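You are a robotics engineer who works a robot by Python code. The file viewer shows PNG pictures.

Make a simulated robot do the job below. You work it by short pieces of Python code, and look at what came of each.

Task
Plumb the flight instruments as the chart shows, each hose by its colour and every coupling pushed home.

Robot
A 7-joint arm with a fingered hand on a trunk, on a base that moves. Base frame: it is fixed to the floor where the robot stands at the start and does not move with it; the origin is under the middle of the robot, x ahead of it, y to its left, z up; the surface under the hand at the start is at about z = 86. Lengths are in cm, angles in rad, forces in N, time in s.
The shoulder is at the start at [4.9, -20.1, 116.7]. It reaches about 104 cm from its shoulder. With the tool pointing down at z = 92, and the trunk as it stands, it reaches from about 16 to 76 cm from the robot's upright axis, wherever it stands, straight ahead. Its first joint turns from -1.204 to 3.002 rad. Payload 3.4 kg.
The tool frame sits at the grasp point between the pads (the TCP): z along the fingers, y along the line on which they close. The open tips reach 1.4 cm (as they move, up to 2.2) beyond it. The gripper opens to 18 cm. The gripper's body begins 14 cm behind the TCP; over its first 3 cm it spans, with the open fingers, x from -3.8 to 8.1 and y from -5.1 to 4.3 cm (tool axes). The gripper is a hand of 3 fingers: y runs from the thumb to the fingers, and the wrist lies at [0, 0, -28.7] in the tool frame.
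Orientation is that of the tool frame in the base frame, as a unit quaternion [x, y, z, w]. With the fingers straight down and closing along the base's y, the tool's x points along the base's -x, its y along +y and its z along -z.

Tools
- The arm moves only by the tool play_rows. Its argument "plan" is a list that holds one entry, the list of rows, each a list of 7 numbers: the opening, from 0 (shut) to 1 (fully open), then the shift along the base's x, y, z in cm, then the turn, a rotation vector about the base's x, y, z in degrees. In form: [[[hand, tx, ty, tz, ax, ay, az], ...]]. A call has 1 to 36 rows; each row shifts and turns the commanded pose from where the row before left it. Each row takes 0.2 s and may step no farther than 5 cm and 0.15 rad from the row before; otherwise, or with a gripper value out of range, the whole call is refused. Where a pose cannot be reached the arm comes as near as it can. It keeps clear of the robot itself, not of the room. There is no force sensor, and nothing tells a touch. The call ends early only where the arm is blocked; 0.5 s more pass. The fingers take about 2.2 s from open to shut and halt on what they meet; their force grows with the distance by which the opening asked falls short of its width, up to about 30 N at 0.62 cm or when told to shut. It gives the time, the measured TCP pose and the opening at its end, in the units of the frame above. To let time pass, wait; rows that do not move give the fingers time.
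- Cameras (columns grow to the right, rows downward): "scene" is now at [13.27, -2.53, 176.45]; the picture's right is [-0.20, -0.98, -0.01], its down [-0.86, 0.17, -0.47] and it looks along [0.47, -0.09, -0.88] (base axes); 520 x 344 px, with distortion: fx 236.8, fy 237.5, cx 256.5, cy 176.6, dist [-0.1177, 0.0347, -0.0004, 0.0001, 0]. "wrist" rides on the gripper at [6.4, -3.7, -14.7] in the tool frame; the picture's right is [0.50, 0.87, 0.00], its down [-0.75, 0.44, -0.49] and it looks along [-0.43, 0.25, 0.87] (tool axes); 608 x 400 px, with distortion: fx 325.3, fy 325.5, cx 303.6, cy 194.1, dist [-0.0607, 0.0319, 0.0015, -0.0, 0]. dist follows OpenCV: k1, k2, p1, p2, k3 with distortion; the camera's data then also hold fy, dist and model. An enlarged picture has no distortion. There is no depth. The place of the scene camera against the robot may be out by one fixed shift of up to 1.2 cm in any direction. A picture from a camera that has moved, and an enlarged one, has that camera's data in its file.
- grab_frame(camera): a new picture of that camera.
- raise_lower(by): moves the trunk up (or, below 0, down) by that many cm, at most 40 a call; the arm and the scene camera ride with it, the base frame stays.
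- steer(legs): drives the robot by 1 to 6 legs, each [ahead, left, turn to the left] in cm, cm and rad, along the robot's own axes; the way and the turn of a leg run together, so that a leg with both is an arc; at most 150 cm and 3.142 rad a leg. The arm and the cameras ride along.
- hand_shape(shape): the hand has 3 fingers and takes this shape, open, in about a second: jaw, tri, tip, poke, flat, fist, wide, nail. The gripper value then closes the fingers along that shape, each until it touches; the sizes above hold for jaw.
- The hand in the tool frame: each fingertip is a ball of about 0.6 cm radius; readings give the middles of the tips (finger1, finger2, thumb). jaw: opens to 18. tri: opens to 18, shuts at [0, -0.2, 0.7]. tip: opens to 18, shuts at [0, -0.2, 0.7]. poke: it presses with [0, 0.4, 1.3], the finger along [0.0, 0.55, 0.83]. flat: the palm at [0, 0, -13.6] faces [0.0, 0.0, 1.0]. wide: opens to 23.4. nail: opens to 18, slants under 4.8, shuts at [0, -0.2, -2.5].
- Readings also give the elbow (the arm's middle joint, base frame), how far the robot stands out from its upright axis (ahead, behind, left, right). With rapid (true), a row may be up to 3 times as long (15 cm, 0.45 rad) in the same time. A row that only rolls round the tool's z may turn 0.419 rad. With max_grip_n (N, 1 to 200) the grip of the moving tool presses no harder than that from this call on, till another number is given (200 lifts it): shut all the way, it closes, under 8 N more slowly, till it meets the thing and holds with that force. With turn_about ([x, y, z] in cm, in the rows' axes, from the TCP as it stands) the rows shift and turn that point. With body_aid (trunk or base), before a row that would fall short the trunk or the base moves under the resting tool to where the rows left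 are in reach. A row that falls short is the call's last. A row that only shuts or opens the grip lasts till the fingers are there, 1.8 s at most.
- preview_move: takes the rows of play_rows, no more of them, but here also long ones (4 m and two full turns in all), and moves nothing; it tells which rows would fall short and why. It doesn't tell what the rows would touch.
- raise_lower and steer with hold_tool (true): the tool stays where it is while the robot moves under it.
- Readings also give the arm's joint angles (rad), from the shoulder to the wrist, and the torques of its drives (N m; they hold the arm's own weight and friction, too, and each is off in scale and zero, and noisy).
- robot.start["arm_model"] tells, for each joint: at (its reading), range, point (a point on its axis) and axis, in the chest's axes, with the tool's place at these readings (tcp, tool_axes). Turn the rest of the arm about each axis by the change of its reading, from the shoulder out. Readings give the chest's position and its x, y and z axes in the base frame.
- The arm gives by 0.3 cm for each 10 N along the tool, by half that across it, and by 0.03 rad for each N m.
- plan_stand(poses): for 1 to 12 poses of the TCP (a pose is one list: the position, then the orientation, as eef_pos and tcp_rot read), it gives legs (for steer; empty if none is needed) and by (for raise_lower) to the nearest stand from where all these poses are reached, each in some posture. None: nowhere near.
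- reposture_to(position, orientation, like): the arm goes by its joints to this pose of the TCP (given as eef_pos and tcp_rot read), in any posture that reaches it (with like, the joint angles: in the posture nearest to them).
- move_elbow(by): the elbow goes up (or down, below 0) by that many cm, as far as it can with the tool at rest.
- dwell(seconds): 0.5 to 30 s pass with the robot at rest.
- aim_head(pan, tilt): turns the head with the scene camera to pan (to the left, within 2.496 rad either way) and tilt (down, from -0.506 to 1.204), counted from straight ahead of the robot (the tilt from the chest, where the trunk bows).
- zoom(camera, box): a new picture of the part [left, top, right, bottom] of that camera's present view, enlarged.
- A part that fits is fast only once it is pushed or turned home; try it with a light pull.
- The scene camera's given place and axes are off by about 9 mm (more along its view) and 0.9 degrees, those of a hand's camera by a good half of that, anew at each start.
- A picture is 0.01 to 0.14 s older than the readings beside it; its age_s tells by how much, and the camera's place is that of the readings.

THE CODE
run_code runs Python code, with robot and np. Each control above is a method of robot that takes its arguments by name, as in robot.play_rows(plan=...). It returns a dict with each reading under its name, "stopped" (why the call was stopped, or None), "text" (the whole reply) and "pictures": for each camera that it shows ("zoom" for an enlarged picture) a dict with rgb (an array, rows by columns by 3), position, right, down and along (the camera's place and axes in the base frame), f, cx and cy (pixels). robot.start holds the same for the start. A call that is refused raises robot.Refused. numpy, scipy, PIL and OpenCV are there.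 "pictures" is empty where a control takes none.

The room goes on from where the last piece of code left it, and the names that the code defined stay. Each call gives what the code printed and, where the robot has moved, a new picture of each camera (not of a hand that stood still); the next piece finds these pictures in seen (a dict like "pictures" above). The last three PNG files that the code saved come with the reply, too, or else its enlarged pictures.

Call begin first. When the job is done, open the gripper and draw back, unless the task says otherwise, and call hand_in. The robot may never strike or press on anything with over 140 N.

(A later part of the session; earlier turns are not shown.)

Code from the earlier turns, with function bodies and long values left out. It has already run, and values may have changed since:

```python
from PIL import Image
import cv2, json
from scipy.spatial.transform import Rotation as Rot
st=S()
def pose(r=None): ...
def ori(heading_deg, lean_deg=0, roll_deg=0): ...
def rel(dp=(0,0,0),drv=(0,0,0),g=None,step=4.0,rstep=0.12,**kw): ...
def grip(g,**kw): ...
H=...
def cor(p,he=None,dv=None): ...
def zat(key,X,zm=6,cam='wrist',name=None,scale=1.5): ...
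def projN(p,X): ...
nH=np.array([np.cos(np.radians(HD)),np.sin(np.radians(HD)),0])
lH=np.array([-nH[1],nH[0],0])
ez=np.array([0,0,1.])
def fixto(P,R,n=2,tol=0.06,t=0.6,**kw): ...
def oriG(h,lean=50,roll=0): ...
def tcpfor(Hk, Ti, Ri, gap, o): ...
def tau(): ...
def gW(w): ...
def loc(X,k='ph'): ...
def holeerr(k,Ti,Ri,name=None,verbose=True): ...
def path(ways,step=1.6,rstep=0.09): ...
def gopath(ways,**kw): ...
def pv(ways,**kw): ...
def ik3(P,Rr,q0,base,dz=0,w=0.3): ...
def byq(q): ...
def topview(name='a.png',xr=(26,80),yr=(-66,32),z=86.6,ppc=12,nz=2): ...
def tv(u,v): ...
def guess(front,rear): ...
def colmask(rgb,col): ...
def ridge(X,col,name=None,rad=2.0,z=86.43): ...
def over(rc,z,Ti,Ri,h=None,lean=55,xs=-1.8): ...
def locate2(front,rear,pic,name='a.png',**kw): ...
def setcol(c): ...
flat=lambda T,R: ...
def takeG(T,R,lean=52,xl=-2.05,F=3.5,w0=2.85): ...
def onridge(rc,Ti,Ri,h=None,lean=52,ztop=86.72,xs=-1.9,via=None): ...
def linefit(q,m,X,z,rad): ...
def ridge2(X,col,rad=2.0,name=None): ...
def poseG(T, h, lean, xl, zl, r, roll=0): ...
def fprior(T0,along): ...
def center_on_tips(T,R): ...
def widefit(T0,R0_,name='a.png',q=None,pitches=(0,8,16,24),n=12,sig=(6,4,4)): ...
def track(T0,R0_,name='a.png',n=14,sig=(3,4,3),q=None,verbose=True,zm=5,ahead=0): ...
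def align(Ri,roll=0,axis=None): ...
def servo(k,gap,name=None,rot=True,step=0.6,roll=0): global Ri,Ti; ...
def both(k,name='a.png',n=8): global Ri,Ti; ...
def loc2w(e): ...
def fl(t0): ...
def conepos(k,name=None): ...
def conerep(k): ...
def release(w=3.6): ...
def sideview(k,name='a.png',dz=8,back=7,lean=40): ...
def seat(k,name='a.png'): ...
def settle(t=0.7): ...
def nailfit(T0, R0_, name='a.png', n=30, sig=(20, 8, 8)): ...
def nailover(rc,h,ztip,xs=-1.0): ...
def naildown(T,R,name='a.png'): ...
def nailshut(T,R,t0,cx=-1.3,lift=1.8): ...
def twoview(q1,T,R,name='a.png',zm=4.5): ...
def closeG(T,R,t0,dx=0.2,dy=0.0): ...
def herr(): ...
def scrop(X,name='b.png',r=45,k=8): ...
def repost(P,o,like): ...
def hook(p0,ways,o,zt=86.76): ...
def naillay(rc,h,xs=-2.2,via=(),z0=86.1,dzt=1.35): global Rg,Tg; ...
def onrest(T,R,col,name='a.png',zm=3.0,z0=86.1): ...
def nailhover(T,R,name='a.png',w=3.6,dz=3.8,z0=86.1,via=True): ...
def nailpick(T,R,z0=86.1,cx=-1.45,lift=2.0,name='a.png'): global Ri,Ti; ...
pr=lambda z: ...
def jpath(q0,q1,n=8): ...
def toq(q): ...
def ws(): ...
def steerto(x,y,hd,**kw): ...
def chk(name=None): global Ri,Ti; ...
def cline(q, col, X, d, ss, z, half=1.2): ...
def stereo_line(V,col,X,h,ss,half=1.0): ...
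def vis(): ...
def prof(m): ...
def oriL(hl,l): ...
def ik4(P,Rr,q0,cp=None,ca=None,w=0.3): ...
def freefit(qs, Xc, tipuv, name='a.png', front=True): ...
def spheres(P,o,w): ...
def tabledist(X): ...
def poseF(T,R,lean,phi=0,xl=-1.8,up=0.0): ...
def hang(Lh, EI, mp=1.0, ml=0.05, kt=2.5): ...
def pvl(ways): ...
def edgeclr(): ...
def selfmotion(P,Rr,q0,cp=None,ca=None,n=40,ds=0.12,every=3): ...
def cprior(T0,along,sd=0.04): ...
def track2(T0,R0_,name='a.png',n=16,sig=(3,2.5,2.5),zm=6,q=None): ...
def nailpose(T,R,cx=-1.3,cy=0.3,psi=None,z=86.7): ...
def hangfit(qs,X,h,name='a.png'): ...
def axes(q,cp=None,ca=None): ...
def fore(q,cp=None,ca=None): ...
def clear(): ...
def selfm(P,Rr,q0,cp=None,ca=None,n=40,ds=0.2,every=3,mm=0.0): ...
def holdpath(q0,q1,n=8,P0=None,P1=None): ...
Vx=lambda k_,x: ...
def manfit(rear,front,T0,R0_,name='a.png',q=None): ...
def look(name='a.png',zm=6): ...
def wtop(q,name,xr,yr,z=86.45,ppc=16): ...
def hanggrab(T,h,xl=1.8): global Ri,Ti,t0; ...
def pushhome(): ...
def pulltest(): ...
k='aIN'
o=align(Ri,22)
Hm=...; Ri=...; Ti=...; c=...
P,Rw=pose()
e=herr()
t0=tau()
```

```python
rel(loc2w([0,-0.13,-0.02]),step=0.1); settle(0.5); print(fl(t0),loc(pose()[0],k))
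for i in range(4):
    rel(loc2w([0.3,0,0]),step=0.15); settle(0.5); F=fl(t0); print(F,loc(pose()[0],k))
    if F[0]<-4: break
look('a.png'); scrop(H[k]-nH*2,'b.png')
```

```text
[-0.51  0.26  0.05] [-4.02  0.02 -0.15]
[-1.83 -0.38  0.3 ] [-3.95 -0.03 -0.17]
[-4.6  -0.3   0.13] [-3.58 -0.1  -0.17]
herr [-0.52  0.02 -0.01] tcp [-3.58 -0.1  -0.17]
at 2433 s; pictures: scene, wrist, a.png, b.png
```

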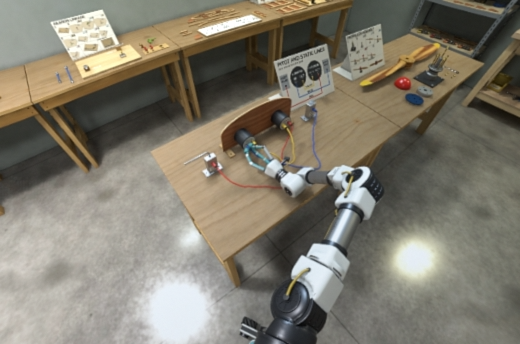

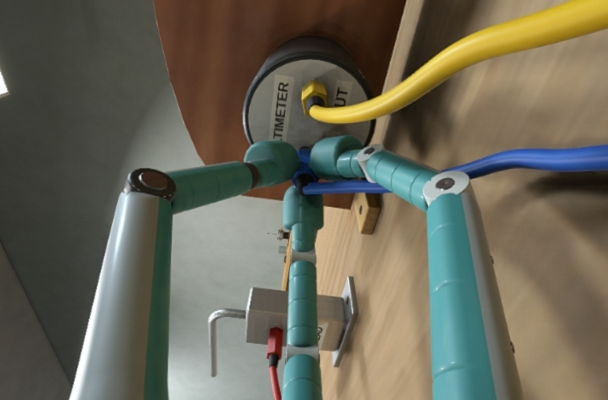

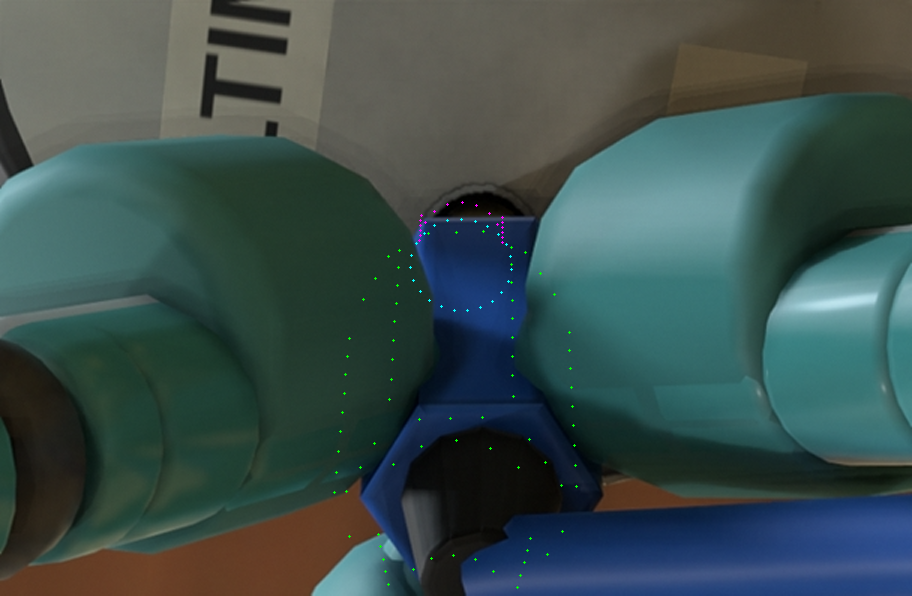

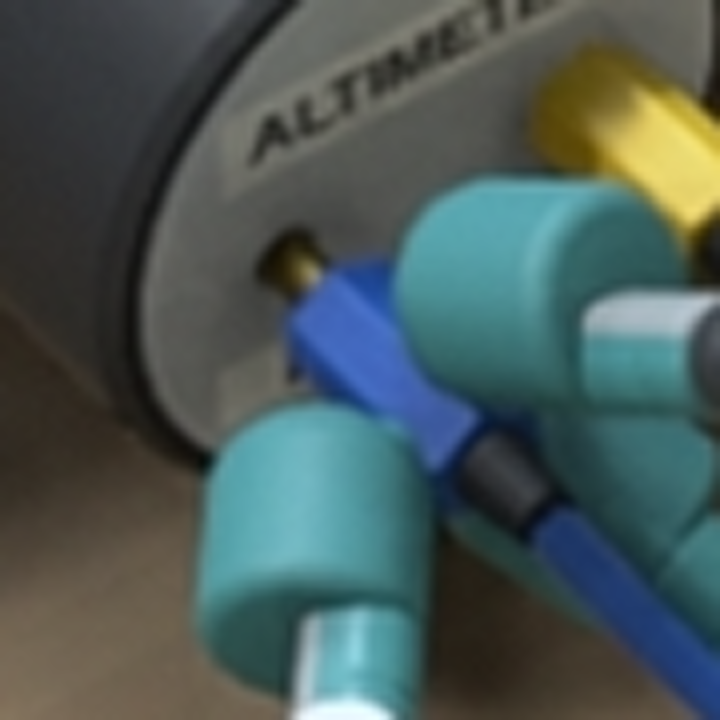

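```python
pushhome()
```

```text
F [-6.79 -0.09  0.03] tcp [-3.39 -0.09 -0.07] w 0.94
F [-6.05 -0.28  0.12] tcp [-3.17 -0.17 -0.23] w 0.94
F [-8.06 -0.32  0.09] tcp [-3.03 -0.08 -0.15] w 0.98
F [-11.5   -0.65   0.13] tcp [-2.86 -0.16 -0.21] w 0.97
F [-13.63  -0.08   0.14] tcp [-2.92 -0.12 -0.12] w 1.04
F [-12.03   0.11   0.55] tcp [-2.49 -0.07 -0.23] w 1.04
F [-15.46  -0.04   0.44] tcp [-2.46 -0.11 -0.2 ] w 1.03
F [-19.83   0.4    1.12] tcp [-2.44 -0.05 -0.16] w 1.07
F [-23.6    0.79   1.48] tcp [-2.4  -0.07 -0.15] w 1.11
herr [-1.7  -0.03 -0.03] tcp [-2.4  -0.07 -0.15]
   forearm axis to table 8.5 elbow [14.72, -6.18, 118.63] fore end [ 39. -14.  95.] q [1.044, 1.812, -1.805, 1.398, -1.44, -0.81, 0.56]
at 2445 s; pictures: scene, wrist, c.png, b.png
```

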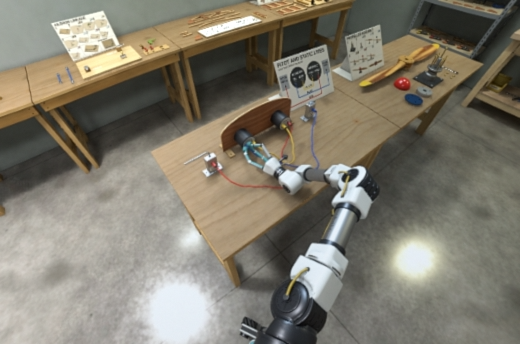

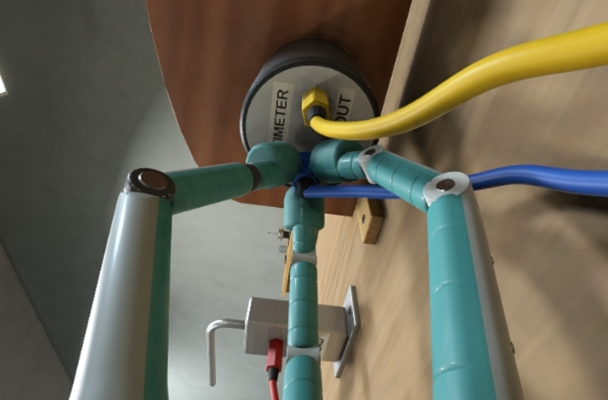

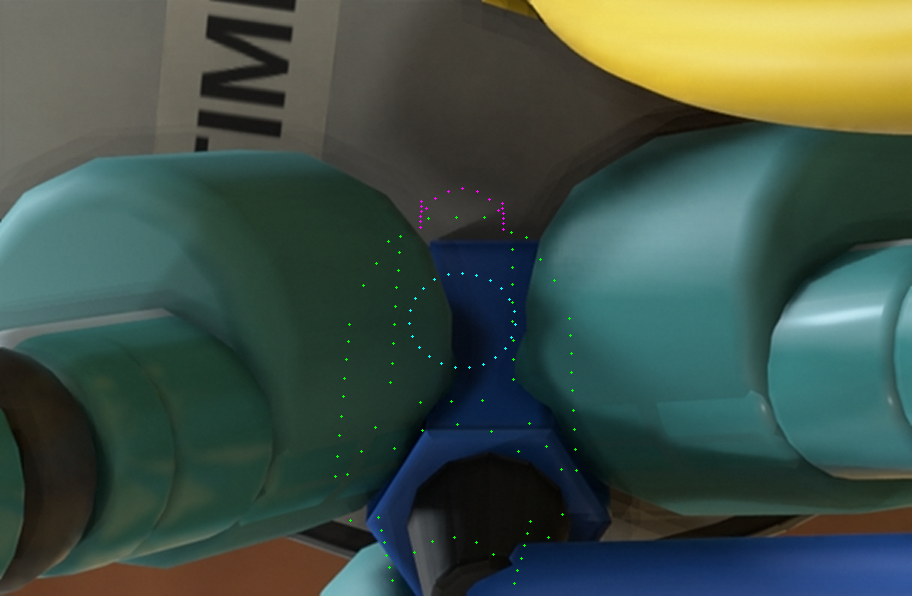

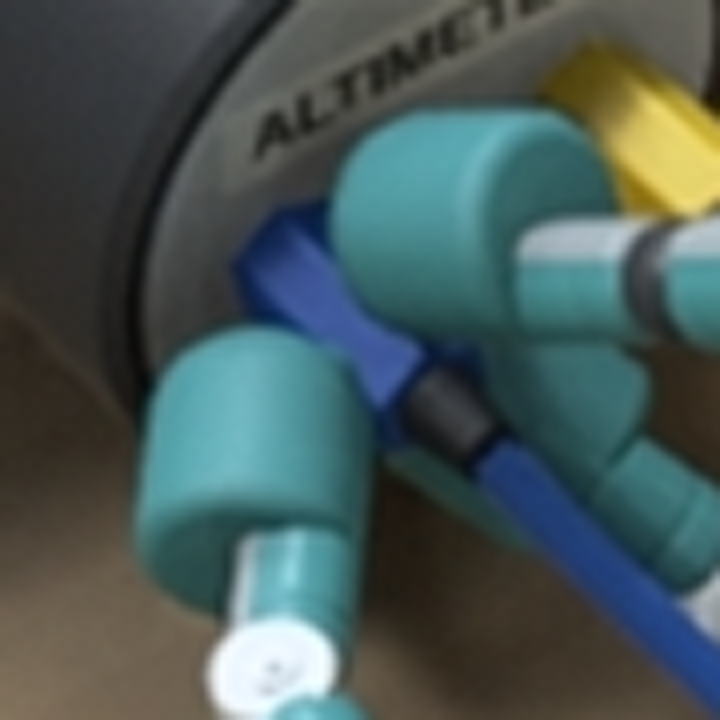

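```python
pulltest()
```

```text
F [-20.53   0.81   1.55] tcp [-2.42 -0.06 -0.15]
F [-14.57   0.88   1.3 ] tcp [-2.45 -0.06 -0.15]
F [-9.91  0.19  1.11] tcp [-2.49 -0.05 -0.15]
F [-4.17  0.25  0.88] tcp [-2.62 -0.11 -0.09]
F [ 0.92 -1.87  0.37] tcp [-2.58 -0.1  -0.07]
F [ 6.3  -1.71  0.58] tcp [-2.63 -0.08 -0.1 ]
[-4.34  0.39  1.65]
at 2453 s; pictures: scene, wrist, c.png
```

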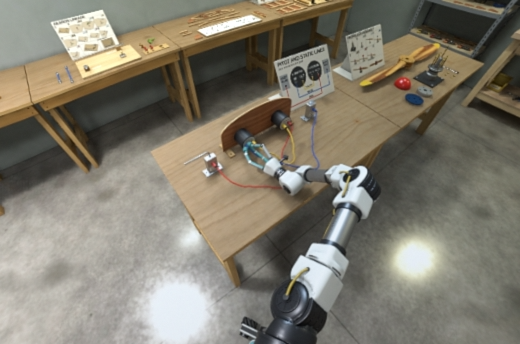

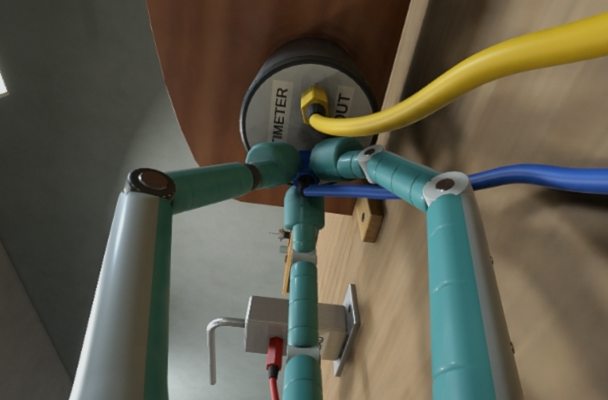

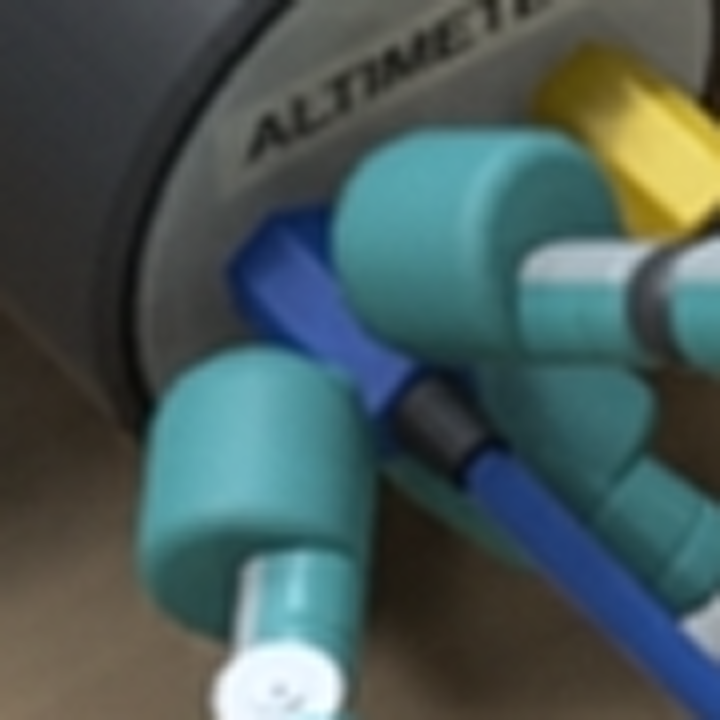

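```python
grip(gW(3.0)); settle(0.6); print(fl(t0))
rel(loc2w([-3.0,0,0.2]),step=0.5); settle(0.5); print(fl(t0)); clear()
scrop(H[k]-nH*6,'b.png',r=120,k=3)
rel(loc2w([-1.0,0,4.0]),step=0.6); settle(0.6); print(fl(t0)); clear()
scrop(H[k]-nH*6,'c.png',r=120,k=3)
```

```text
[-1.42  0.14 -0.11]
[-0.01  0.01  0.77]
   forearm axis to table 8.4 elbow [12.35, -6.53, 120.23] fore end [ 36. -14.  95.] q [1.082, 1.876, -1.874, 1.494, -1.431, -0.853, 0.515]
[-1.56  0.03  0.21]
   forearm axis to table 12.4 elbow [9.49, -6.74, 122.28] fore end [ 35. -14.  98.] q [1.07, 1.969, -1.791, 1.576, -1.454, -0.78, 0.515]
at 2460 s; pictures: scene, wrist, b.png, c.png
```

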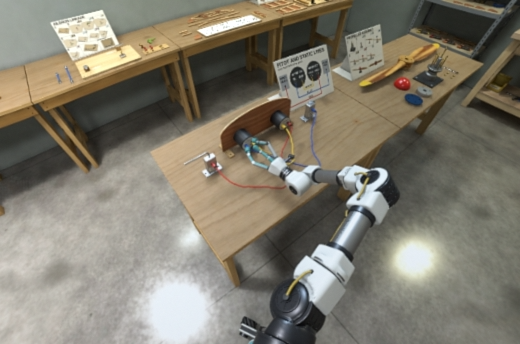

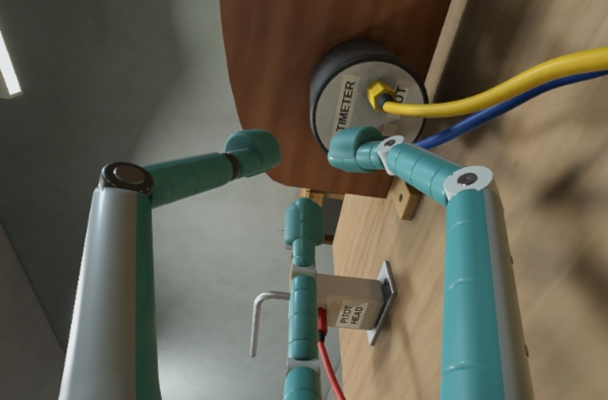

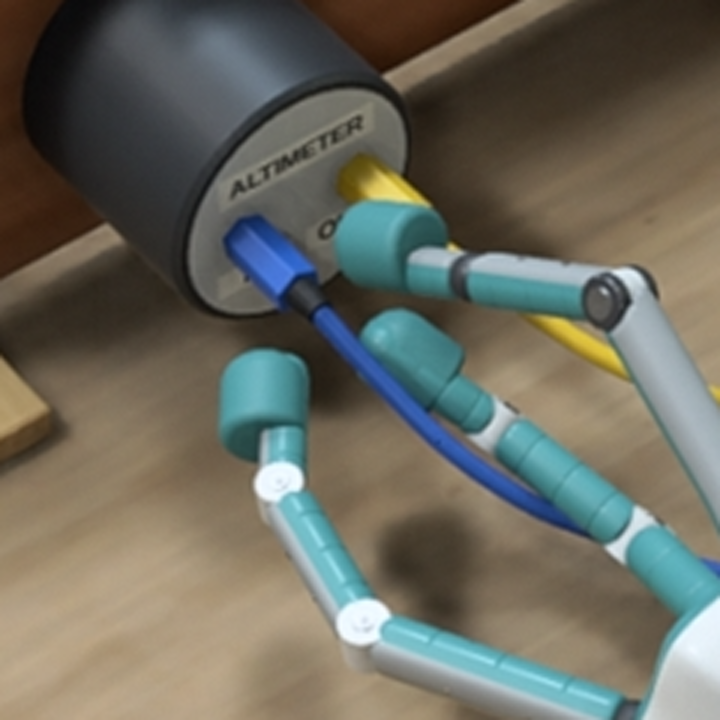

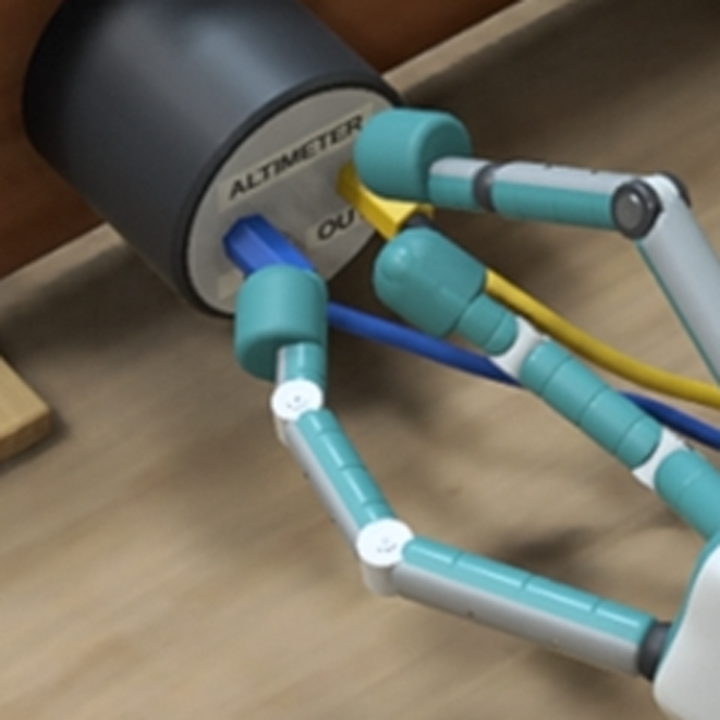

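```python
P,o=pose()
print(gopath([(np.array([55,-9,108.]),o),(np.array([50,-14,116.]),oriG(-3,70,10))],step=1.2,rstep=0.07)); settle(0.8); clear()
zat('s',[58,-22,90],2.6,'scene',name='a.png')
zat('s',[80,-58,100],6,'scene',name='b.png')
```

```text
True
   forearm axis to table 46.5 elbow [34.78, 18.05, 136.77] fore end [ 25. -16. 132.] q [-0.745, 2.571, -1.894, 1.717, -0.997, -1.859, 1.442]
at 2468 s; pictures: scene, wrist, a.png, b.png
```

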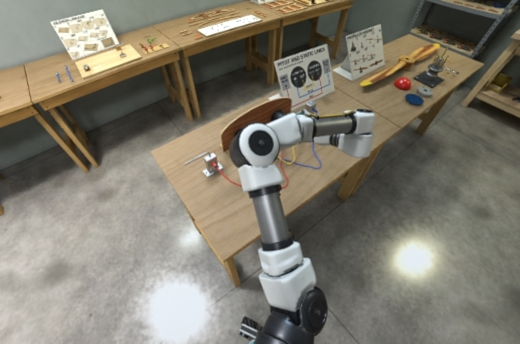

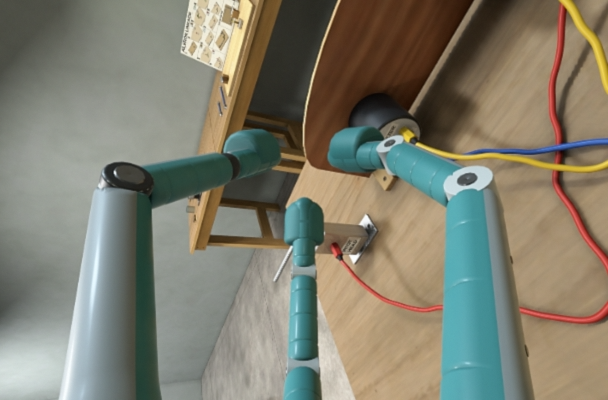

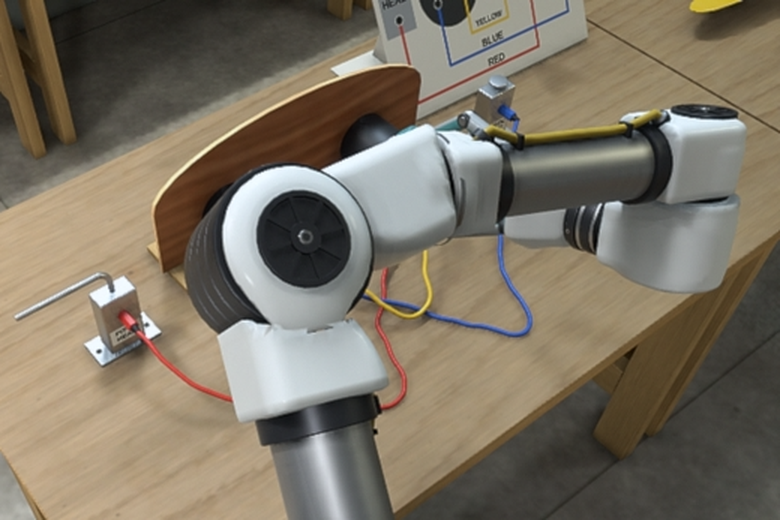

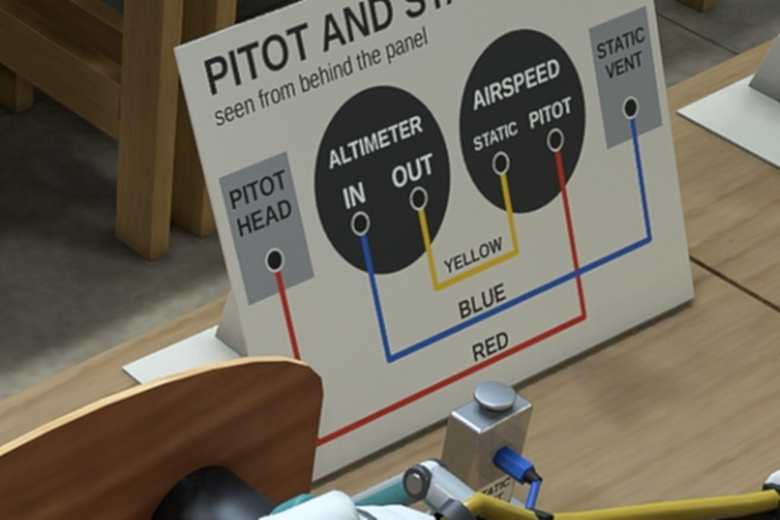

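```python
def campose(X,hd,lean,dist_z=113):
    # tool pose such that the wrist camera is over X in the plane of the face
    o=ori(hd,lean); c=o.apply([6.4,-3.7,-14.7]); P=np.array([X[0],X[1],0.])-nH*0.3-c; P[2]=dist_z; return P,o
Xa=(H['aIN']+H['aOUT'])/2
Pv,ov=campose(Xa,25,0); print(Pv)
selfm(Pv,ov,[1.0,2.0,-1.2,1.4,-1.0,1.2,0.5],every=3)
print(st.last['joint angles'])
```

```text
[ 74.41  -4.55 113.  ]
[-0.745, 2.571, -1.894, 1.717, -0.997, -1.859, 1.442]
at 2468 s; pictures: none, as the robot has not moved
```

```python
Pv=np.array([48,-16,114.]); ov=ori(20,45)
selfm(Pv,ov,[1.2,2.2,-1.3,1.6,-1.1,0.8,1.0],every=2,n=14)
```

```text
[-0.08  2.55 -1.71  1.55  1.09  1.36 -0.53] m 0.02 elbow [ 19.  11. 145.] clr 44.7
[ 0.15  2.54 -1.63  1.52  0.85  1.2  -0.41] m 0.02 elbow [ 13.   8. 146.] clr 44.4
[ 0.37  2.52 -1.56  1.48  0.59  1.09 -0.25] m 0.04 elbow [  8.   5. 144.] clr 44.1
[ 0.56  2.48 -1.49  1.43  0.32  1.03 -0.07] m 0.08 elbow [  4.   2. 141.] clr 43.9
[ 0.75  2.44 -1.42  1.37  0.04  1.03  0.12] m 0.13 elbow [  1.  -0. 138.] clr 43.9
[ 0.94  2.38 -1.35  1.31 -0.24  1.07  0.3 ] m 0.19 elbow [ -1.  -2. 134.] clr 44.0
[ 1.13  2.31 -1.27  1.26 -0.51  1.15  0.46] m 0.25 elbow [ -1.  -4. 129.] clr 44.2
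[ 1.34  2.24 -1.2   1.22 -0.78  1.27  0.6 ] m 0.33 elbow [ -1.  -6. 124.] clr 44.2
[ 1.57  2.16 -1.14  1.19 -1.04  1.41  0.7 ] m 0.41 elbow [  1.  -7. 119.] clr 42.5
[ 1.83  2.08 -1.11  1.17 -1.28  1.57  0.76] m 0.44 elbow [  3.  -7. 115.] clr 39.1
[ 2.11  2.01 -1.13  1.16 -1.5   1.72  0.78] m 0.29 elbow [  7.  -7. 111.] clr 34.7
[ 2.41  1.96 -1.19  1.16 -1.71  1.86  0.78] m 0.14 elbow [ 10.  -6. 109.] clr 30.1
[ 2.72  1.93 -1.29  1.17 -1.9   1.99  0.75] m 0.02 elbow [ 14.  -5. 107.] clr 26.3
at 2468 s; pictures: none, as the robot has not moved
```

```python
q0=np.array(st.last['joint angles']); qt=np.array([1.34,2.24,-1.2,1.22,-0.78,1.27,0.6])
QP=holdpath(q0,qt,8)
```

```text
[-0.36  2.47 -1.76  1.72 -1.07 -1.78  1.34] [ 49.3 -13.7 116.2] z [ 1.    0.05 -0.06] thumb [ 0.07 -0.38  0.92] elbow [ 26.  11. 141.] clr 38.3
[-0.01  2.47 -1.71  1.8  -1.15 -1.55  1.23] [ 49.2 -14.1 115.8] z [ 1.   -0.05  0.05] thumb [-0.07 -0.5   0.86] elbow [ 18.   8. 144.] clr 34.3
[ 0.35  2.47 -1.69  1.88 -1.2  -1.31  1.13] [ 49.  -14.4 115.5] z [ 0.98 -0.16  0.12] thumb [-0.19 -0.6   0.78] elbow [  9.   4. 143.] clr 31.1
[ 0.69  2.47 -1.71  1.93 -1.21 -1.09  1.02] [ 48.8 -14.7 115.1] z [ 0.96 -0.25  0.15] thumb [-0.28 -0.68  0.68] elbow [  1.   1. 139.] clr 28.6
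[ 0.99  2.47 -1.19  1.54 -0.72  0.84  0.92] [ 48.6 -15.  114.7] z [ 0.67 -0.05 -0.74] thumb [ 0.03 -0.99  0.1 ] elbow [ -4.  -1. 134.] clr 48.1
[ 1.    2.47 -1.19  1.54 -0.73  0.85  0.81] [ 48.4 -15.3 114.4] z [ 0.66 -0.05 -0.75] thumb [ 0.11 -0.98  0.17] elbow [ -4.  -1. 134.] clr 47.8
[ 1.12  2.38 -1.2   1.43 -0.74  1.01  0.71] [ 48.1 -15.6 114.1] z [ 0.66  0.06 -0.75] thumb [ 0.21 -0.97  0.11] elbow [ -4.  -3. 130.] clr 46.8
[ 1.34  2.24 -1.2   1.22 -0.78  1.27  0.6 ] [ 47.9 -15.9 113.7] z [ 0.66  0.24 -0.71] thumb [ 0.34 -0.94 -0.  ] elbow [ -1.  -6. 124.] clr 44.1
at 2468 s; pictures: none, as the robot has not moved
```

```python
for i in (1,3,4,7): toq(QP[i])
def cropat(X,cam,r,kk):
    qs=cor(zat('s',X,6,cam)); u,v=projN(qs,X)[0]; l,t=max(int(u-r),0),max(int(v-r),0)
    im=cv2.resize(qs['rgb'][t:t+2*r,l:l+2*r],(2*r*kk,2*r*kk),interpolation=cv2.INTER_CUBIC); return im
sites=[H['ph'],(H['aIN']+H['aOUT'])/2,(H['sS']+H['sP'])/2,H['sv']]
ims=[cropat(X-nH*1.5,'scene',70,4) for X in sites]
Image.fromarray(np.vstack([np.hstack(ims[:2]),np.hstack(ims[2:])])).save('a.png')
zat('w',sites[1]-nH*1.5,4,'wrist',name='b.png')
```

```text
[ 49. -14. 116.] [0.042, 2.491, -1.705, 1.822, -1.185, -1.511, 1.208] None w 3.0
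[ 49. -15. 115.] [0.717, 2.487, -1.71, 1.953, -1.22, -1.065, 1.004] None w 3.0
[ 49. -15. 115.] [1.019, 2.47, -1.162, 1.55, -0.766, 0.867, 0.953] None w 2.98
[ 48. -16. 114.] [1.314, 2.264, -1.201, 1.25, -0.75, 1.251, 0.599] None w 2.98
at 2482 s; pictures: scene, wrist, a.png, b.png
```

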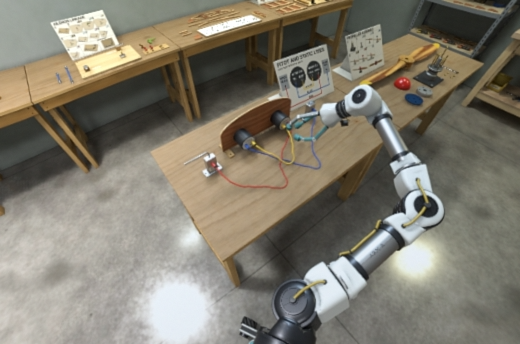

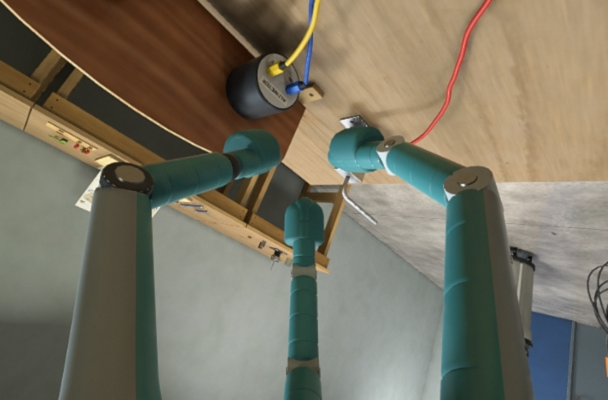

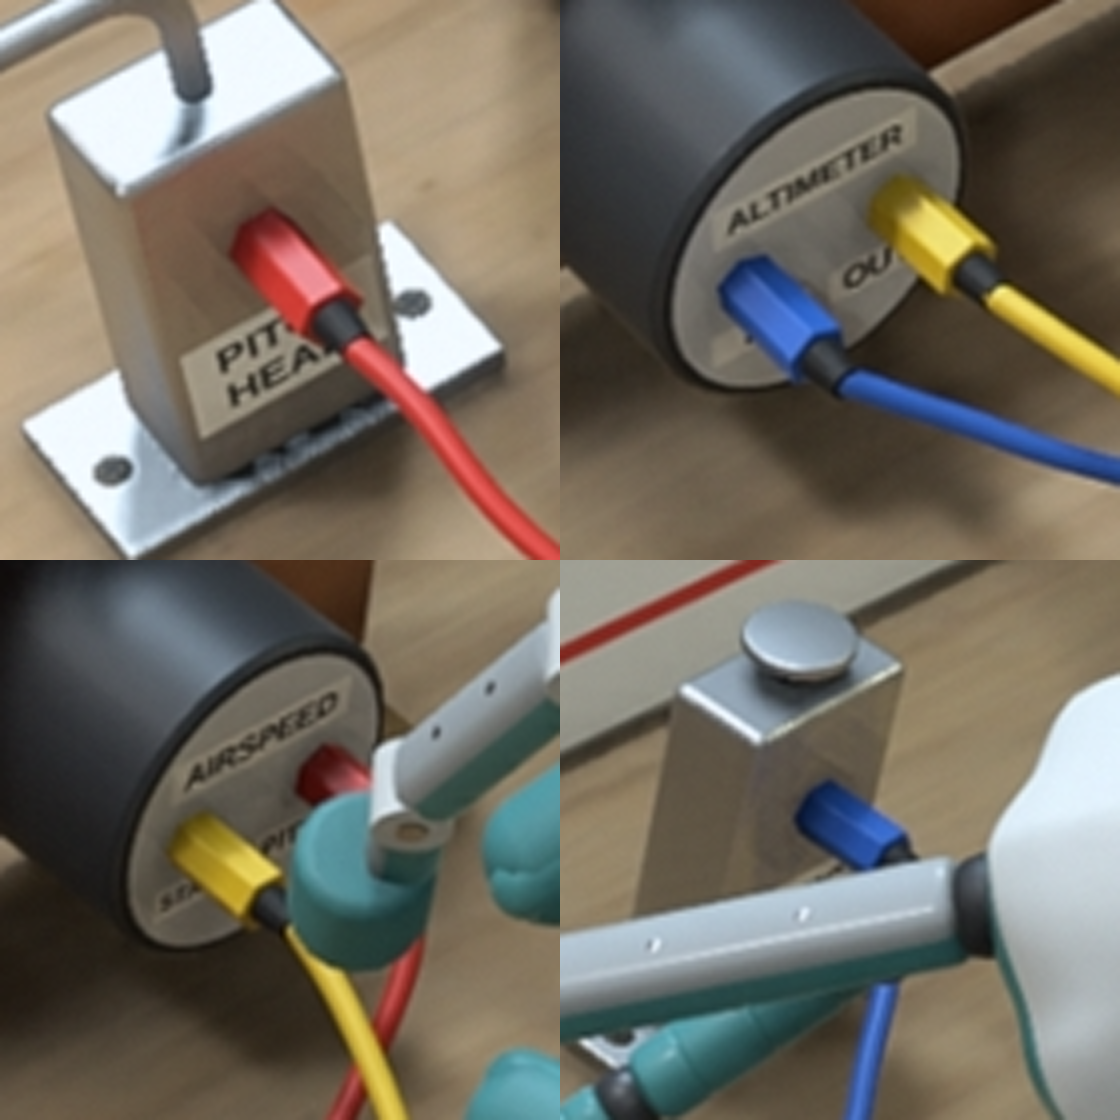

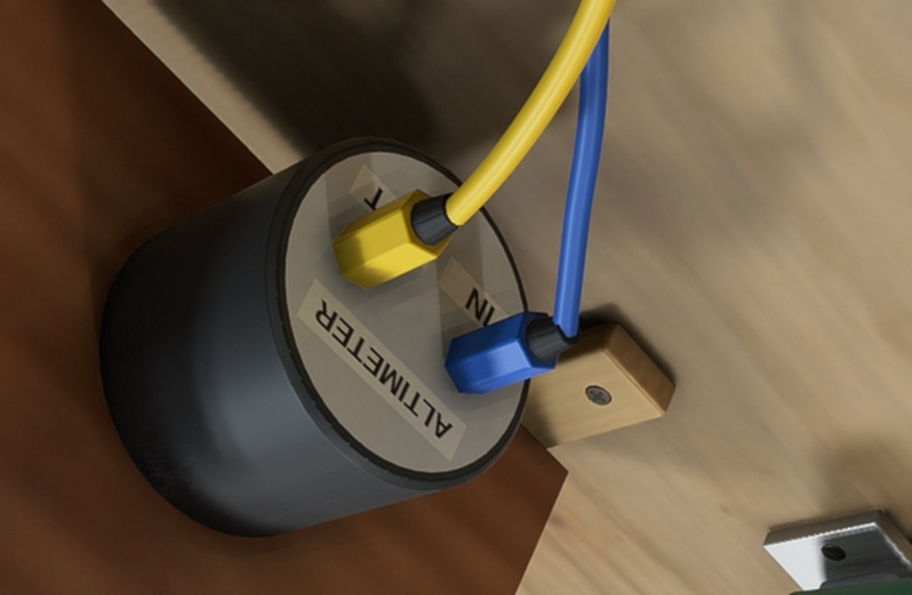

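```python
def campose2(X,hd,lean,z):
    o=ori(hd,lean); c=o.apply([6.4,-3.7,-14.7]); P=np.array([X[0],X[1],0.])-nH*0.6-c; P[2]=z; return P,o
Pa,oa=campose2(H['aIN']+lH*3,25,-5,114); Pb,ob=campose2(H['sP']-lH*3,25,-5,114)
print(Pa,Pb)
r=robot.plan_stand(poses=[list(map(float,np.r_[Pa,oa.as_quat()])),list(map(float,np.r_[Pb,ob.as_quat()]))]); print(r['text'])
print(r.keys()); print(st.last['text'])
```

```text
[ 73.36  -0.2  114.  ] [ 70.39 -33.8  114.  ]
legs: [[15.0, -37.5, 0.0]]
by: 0.0
dict_keys(['stopped', 'text', 'legs', 'by', 'pictures'])
t: 2481.5
eef_pos: [47.75, -16.08, 113.66]
tcp_rot: [-0.159, 0.911, 0.07, 0.373]
grip_width: 2.98
shape: jaw
fingertips: [[1.87, 1.11, 0.78], [-1.91, 1.15, 0.69], [0.0, -2.19, 0.64]]
joint angles: [1.314, 2.264, -1.201, 1.25, -0.75, 1.251, 0.599]
joint torques: [-7.81, 7.94, 11.04, -0.57, 0.93, -0.25, 0.17]
elbow: [-1.78, -5.61, 124.82]
trunk travel left (down, up): [-26.6, 27.6]
robot x, y, heading: [-6.96, 48.04, 0.392]
stands out: [29.3, 27.8, 26.5, 88.3]
chest position: [-4.04, 48.18, 116.13]
chest axes: [[0.9194, 0.3792, -0.104], [-0.3806, 0.9247, 0.007], [0.0988, 0.0332, 0.9946]]
head pan, tilt: [-1.15, 0.92]
at 2482 s; pictures: scene, wrist
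```

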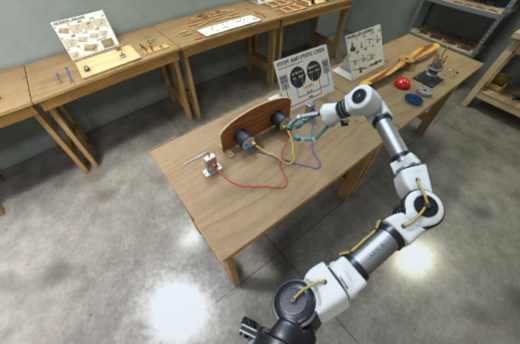

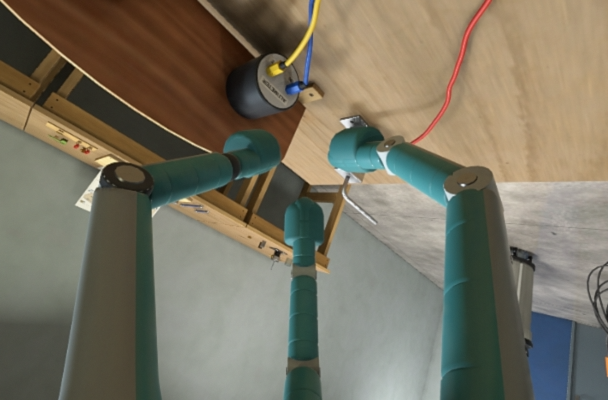

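```python
steerto(-9,12,0.39,hold_tool=True); clear()
st.last=robot.aim_head(pan=-0.8,tilt=0.92)
Pv=np.array([68,-12,116.]); ov=ori(25,15)
rs=path([(Pv,ov)]); print(robot.preview_move(plan=[[list(map(float,x)) for x in rs]])['text'])
```

```text
None [-9.15, 12.4, 0.397]
   forearm axis to table 48.1 elbow [-3.73, -36.52, 135.98] fore end [ 31. -28. 134.] q [0.939, 2.428, -0.784, 2.154, -0.944, 0.691, 1.501]
every row is in reach
fingertips at the last pose, as now bent (base frame): [[65.9, -11.7, 114.9], [69.2, -10.2, 116.0], [68.9, -14.0, 115.5]]
at 2494 s; pictures: scene, wrist
```

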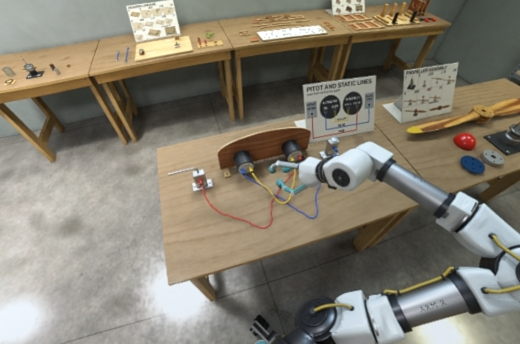

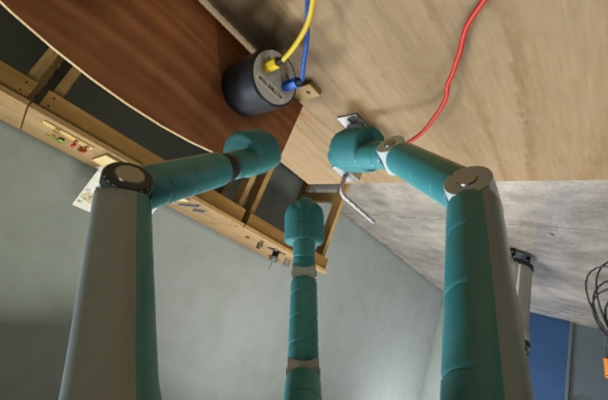

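```python
def oc(lean,ro): return ori(-5,lean)*Rot.from_euler('z',-ro,degrees=True)
print(gopath([(np.array([55,-12,116.]),oc(25,85)),(np.array([60,-8,115.]),oc(12,150))],step=1.5,rstep=0.1)); settle(0.5)
o=oc(10,150); c=o.apply([6.4,-3.7,-14.7])
X=H['aIN']+lH*5-nH*1.0; P=X-c; P[2]=114
print(gopath([(P,o)],step=1.5)); settle(0.8); clear()
zat('w',H['ph']-nH*1.5,6,'wrist',name='a.png'); zat('w',sites[1]-nH*1.5,6,'wrist',name='b.png')
```

```text
True
True
   forearm axis to table 56.1 elbow [28.79, -20.09, 139.84] fore end [ 62.  -8. 143.] q [-0.422, 2.419, 0.393, 1.166, -0.89, 1.445, -0.557]
at 2502 s; pictures: scene, wrist, a.png, b.png
```

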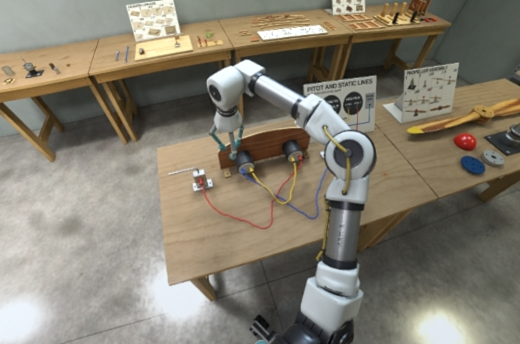

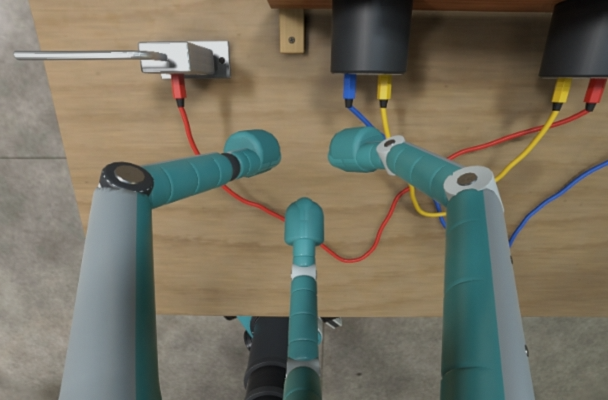

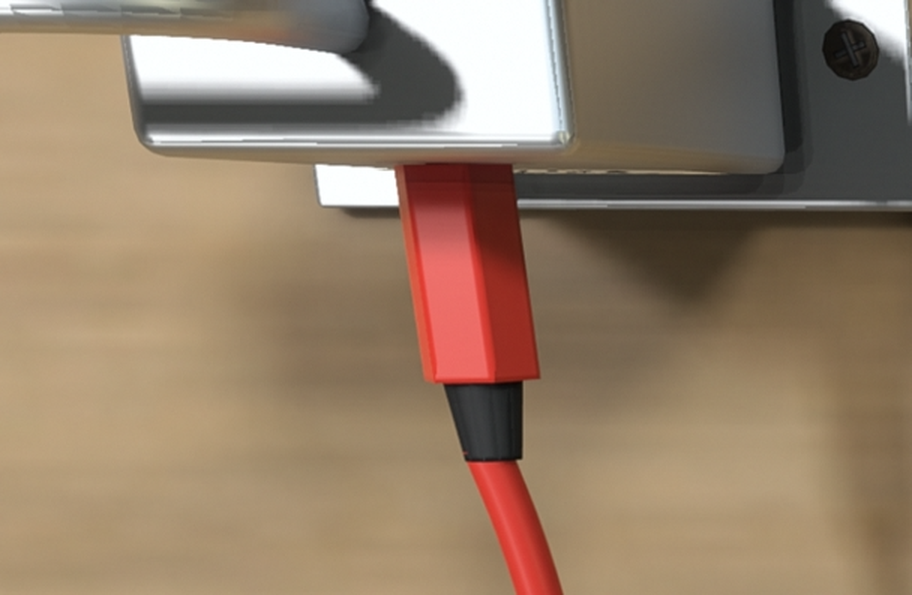

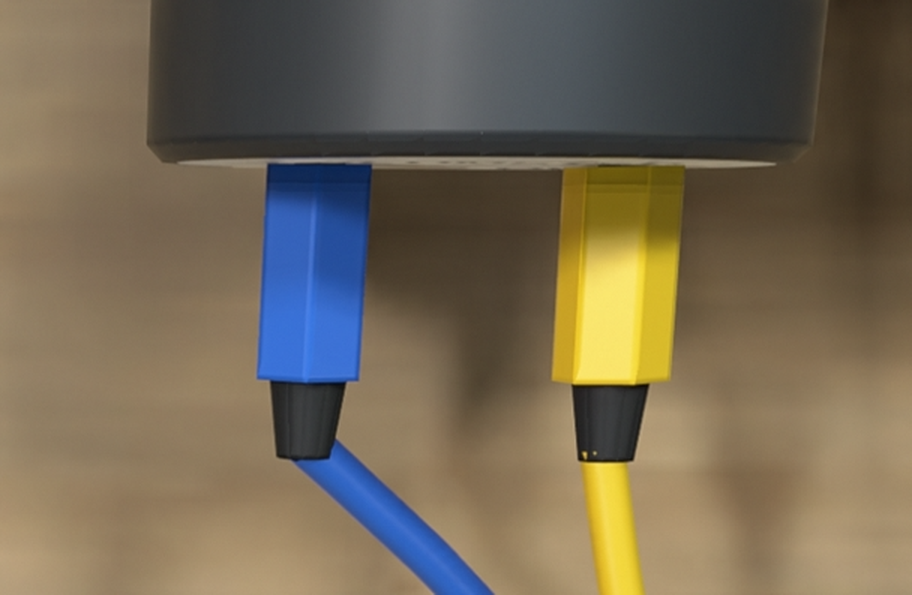

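```python
X=H['sP']-lH*0-nH*1.5; P=X-c; P[2]=115
print(gopath([(P,o)],step=1.8)); settle(0.8); clear()
zat('w',sites[2]-nH*1.5,6,'wrist',name='a.png'); zat('w',H['sv']-nH*1.5,6,'wrist',name='b.png')
```

```text
True
   forearm axis to table 49.7 elbow [22.92, -32.33, 133.77] fore end [ 56. -41. 144.] q [-0.103, 2.075, 0.157, 0.853, -1.133, 1.656, -1.131]
at 2508 s; pictures: scene, wrist, a.png, b.png
```

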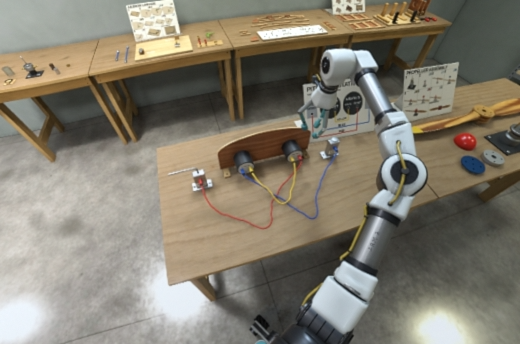

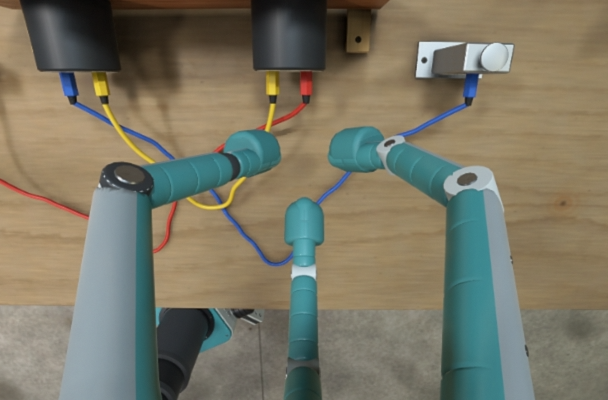

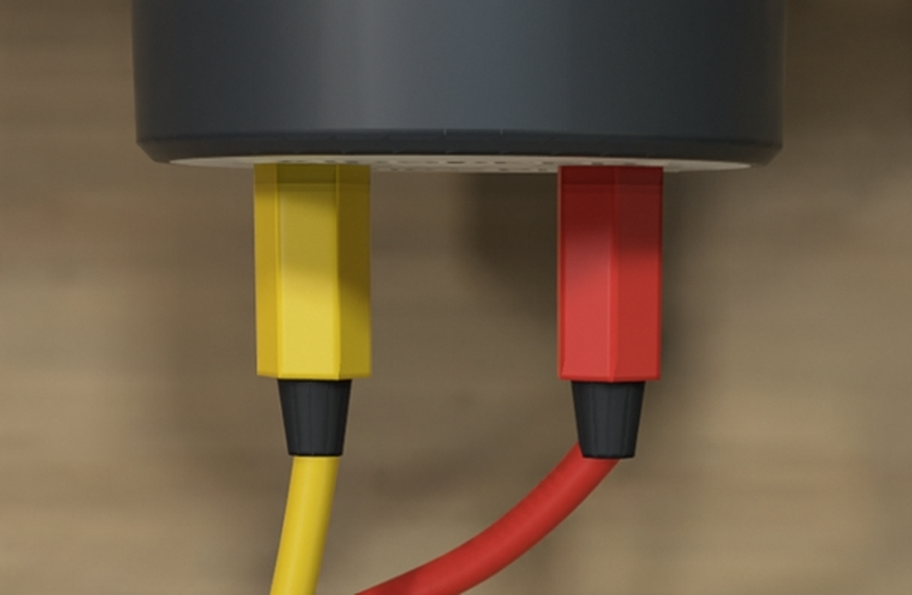

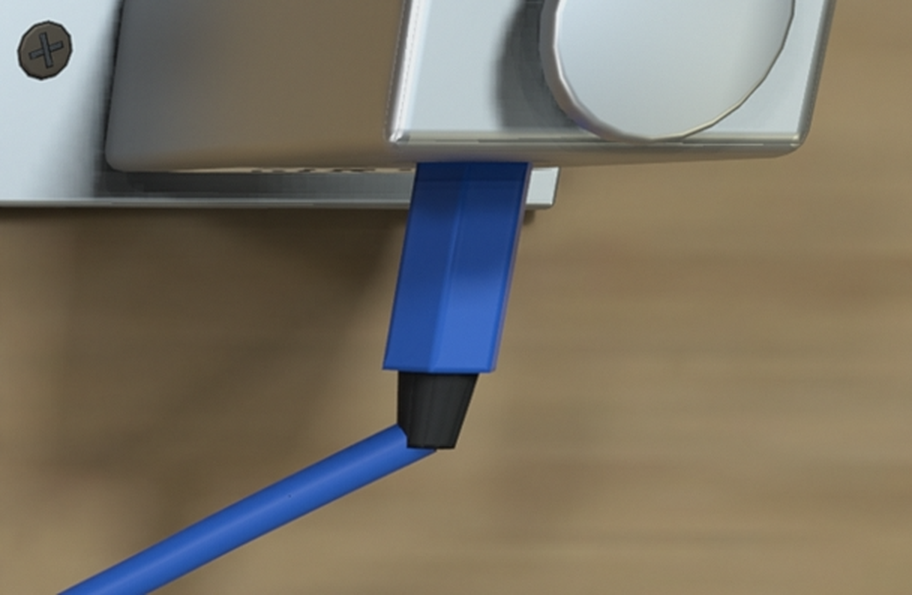

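```python
print(gopath([(np.array([34,-55,114.]),oc(10,110))],step=2.0)); settle(0.5)
grip(1.0); st.last=robot.dwell(seconds=4); clear(); print(pose()[0],st.last['grip_width'])
zat('s',[60,-28,92],2.4,'scene',name='a.png')
```

```text
True
   forearm axis to table 52.7 elbow [-1.56, -40.43, 129.17] fore end [ 25. -60. 143.] q [1.14, 2.257, -0.866, 1.173, -1.285, 1.77, -0.775]
[ 33.81 -55.11 114.07] 17.94
at 2519 s; pictures: scene, wrist, a.png
```

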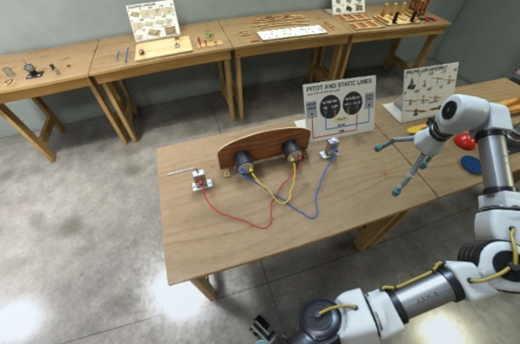

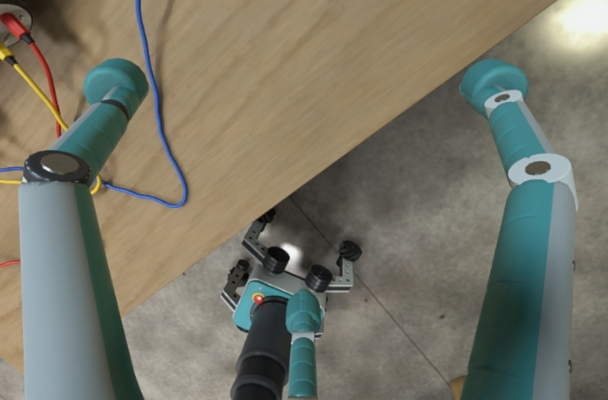

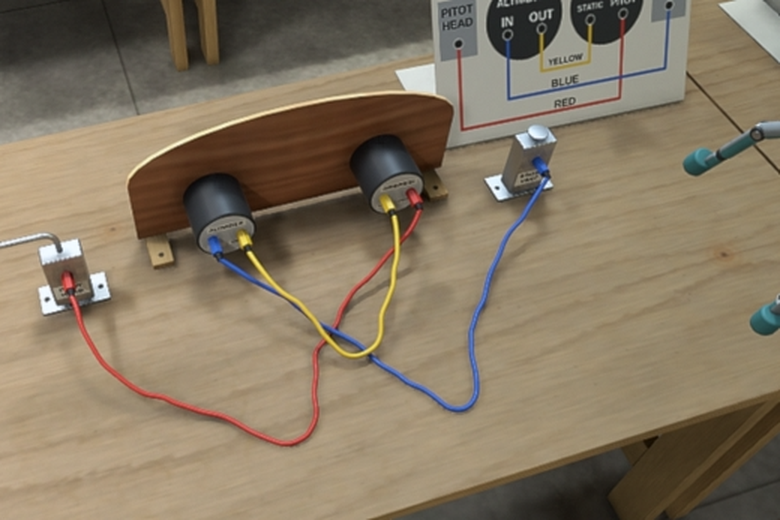

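Request:
hand_in()

```text
Handed in.
```

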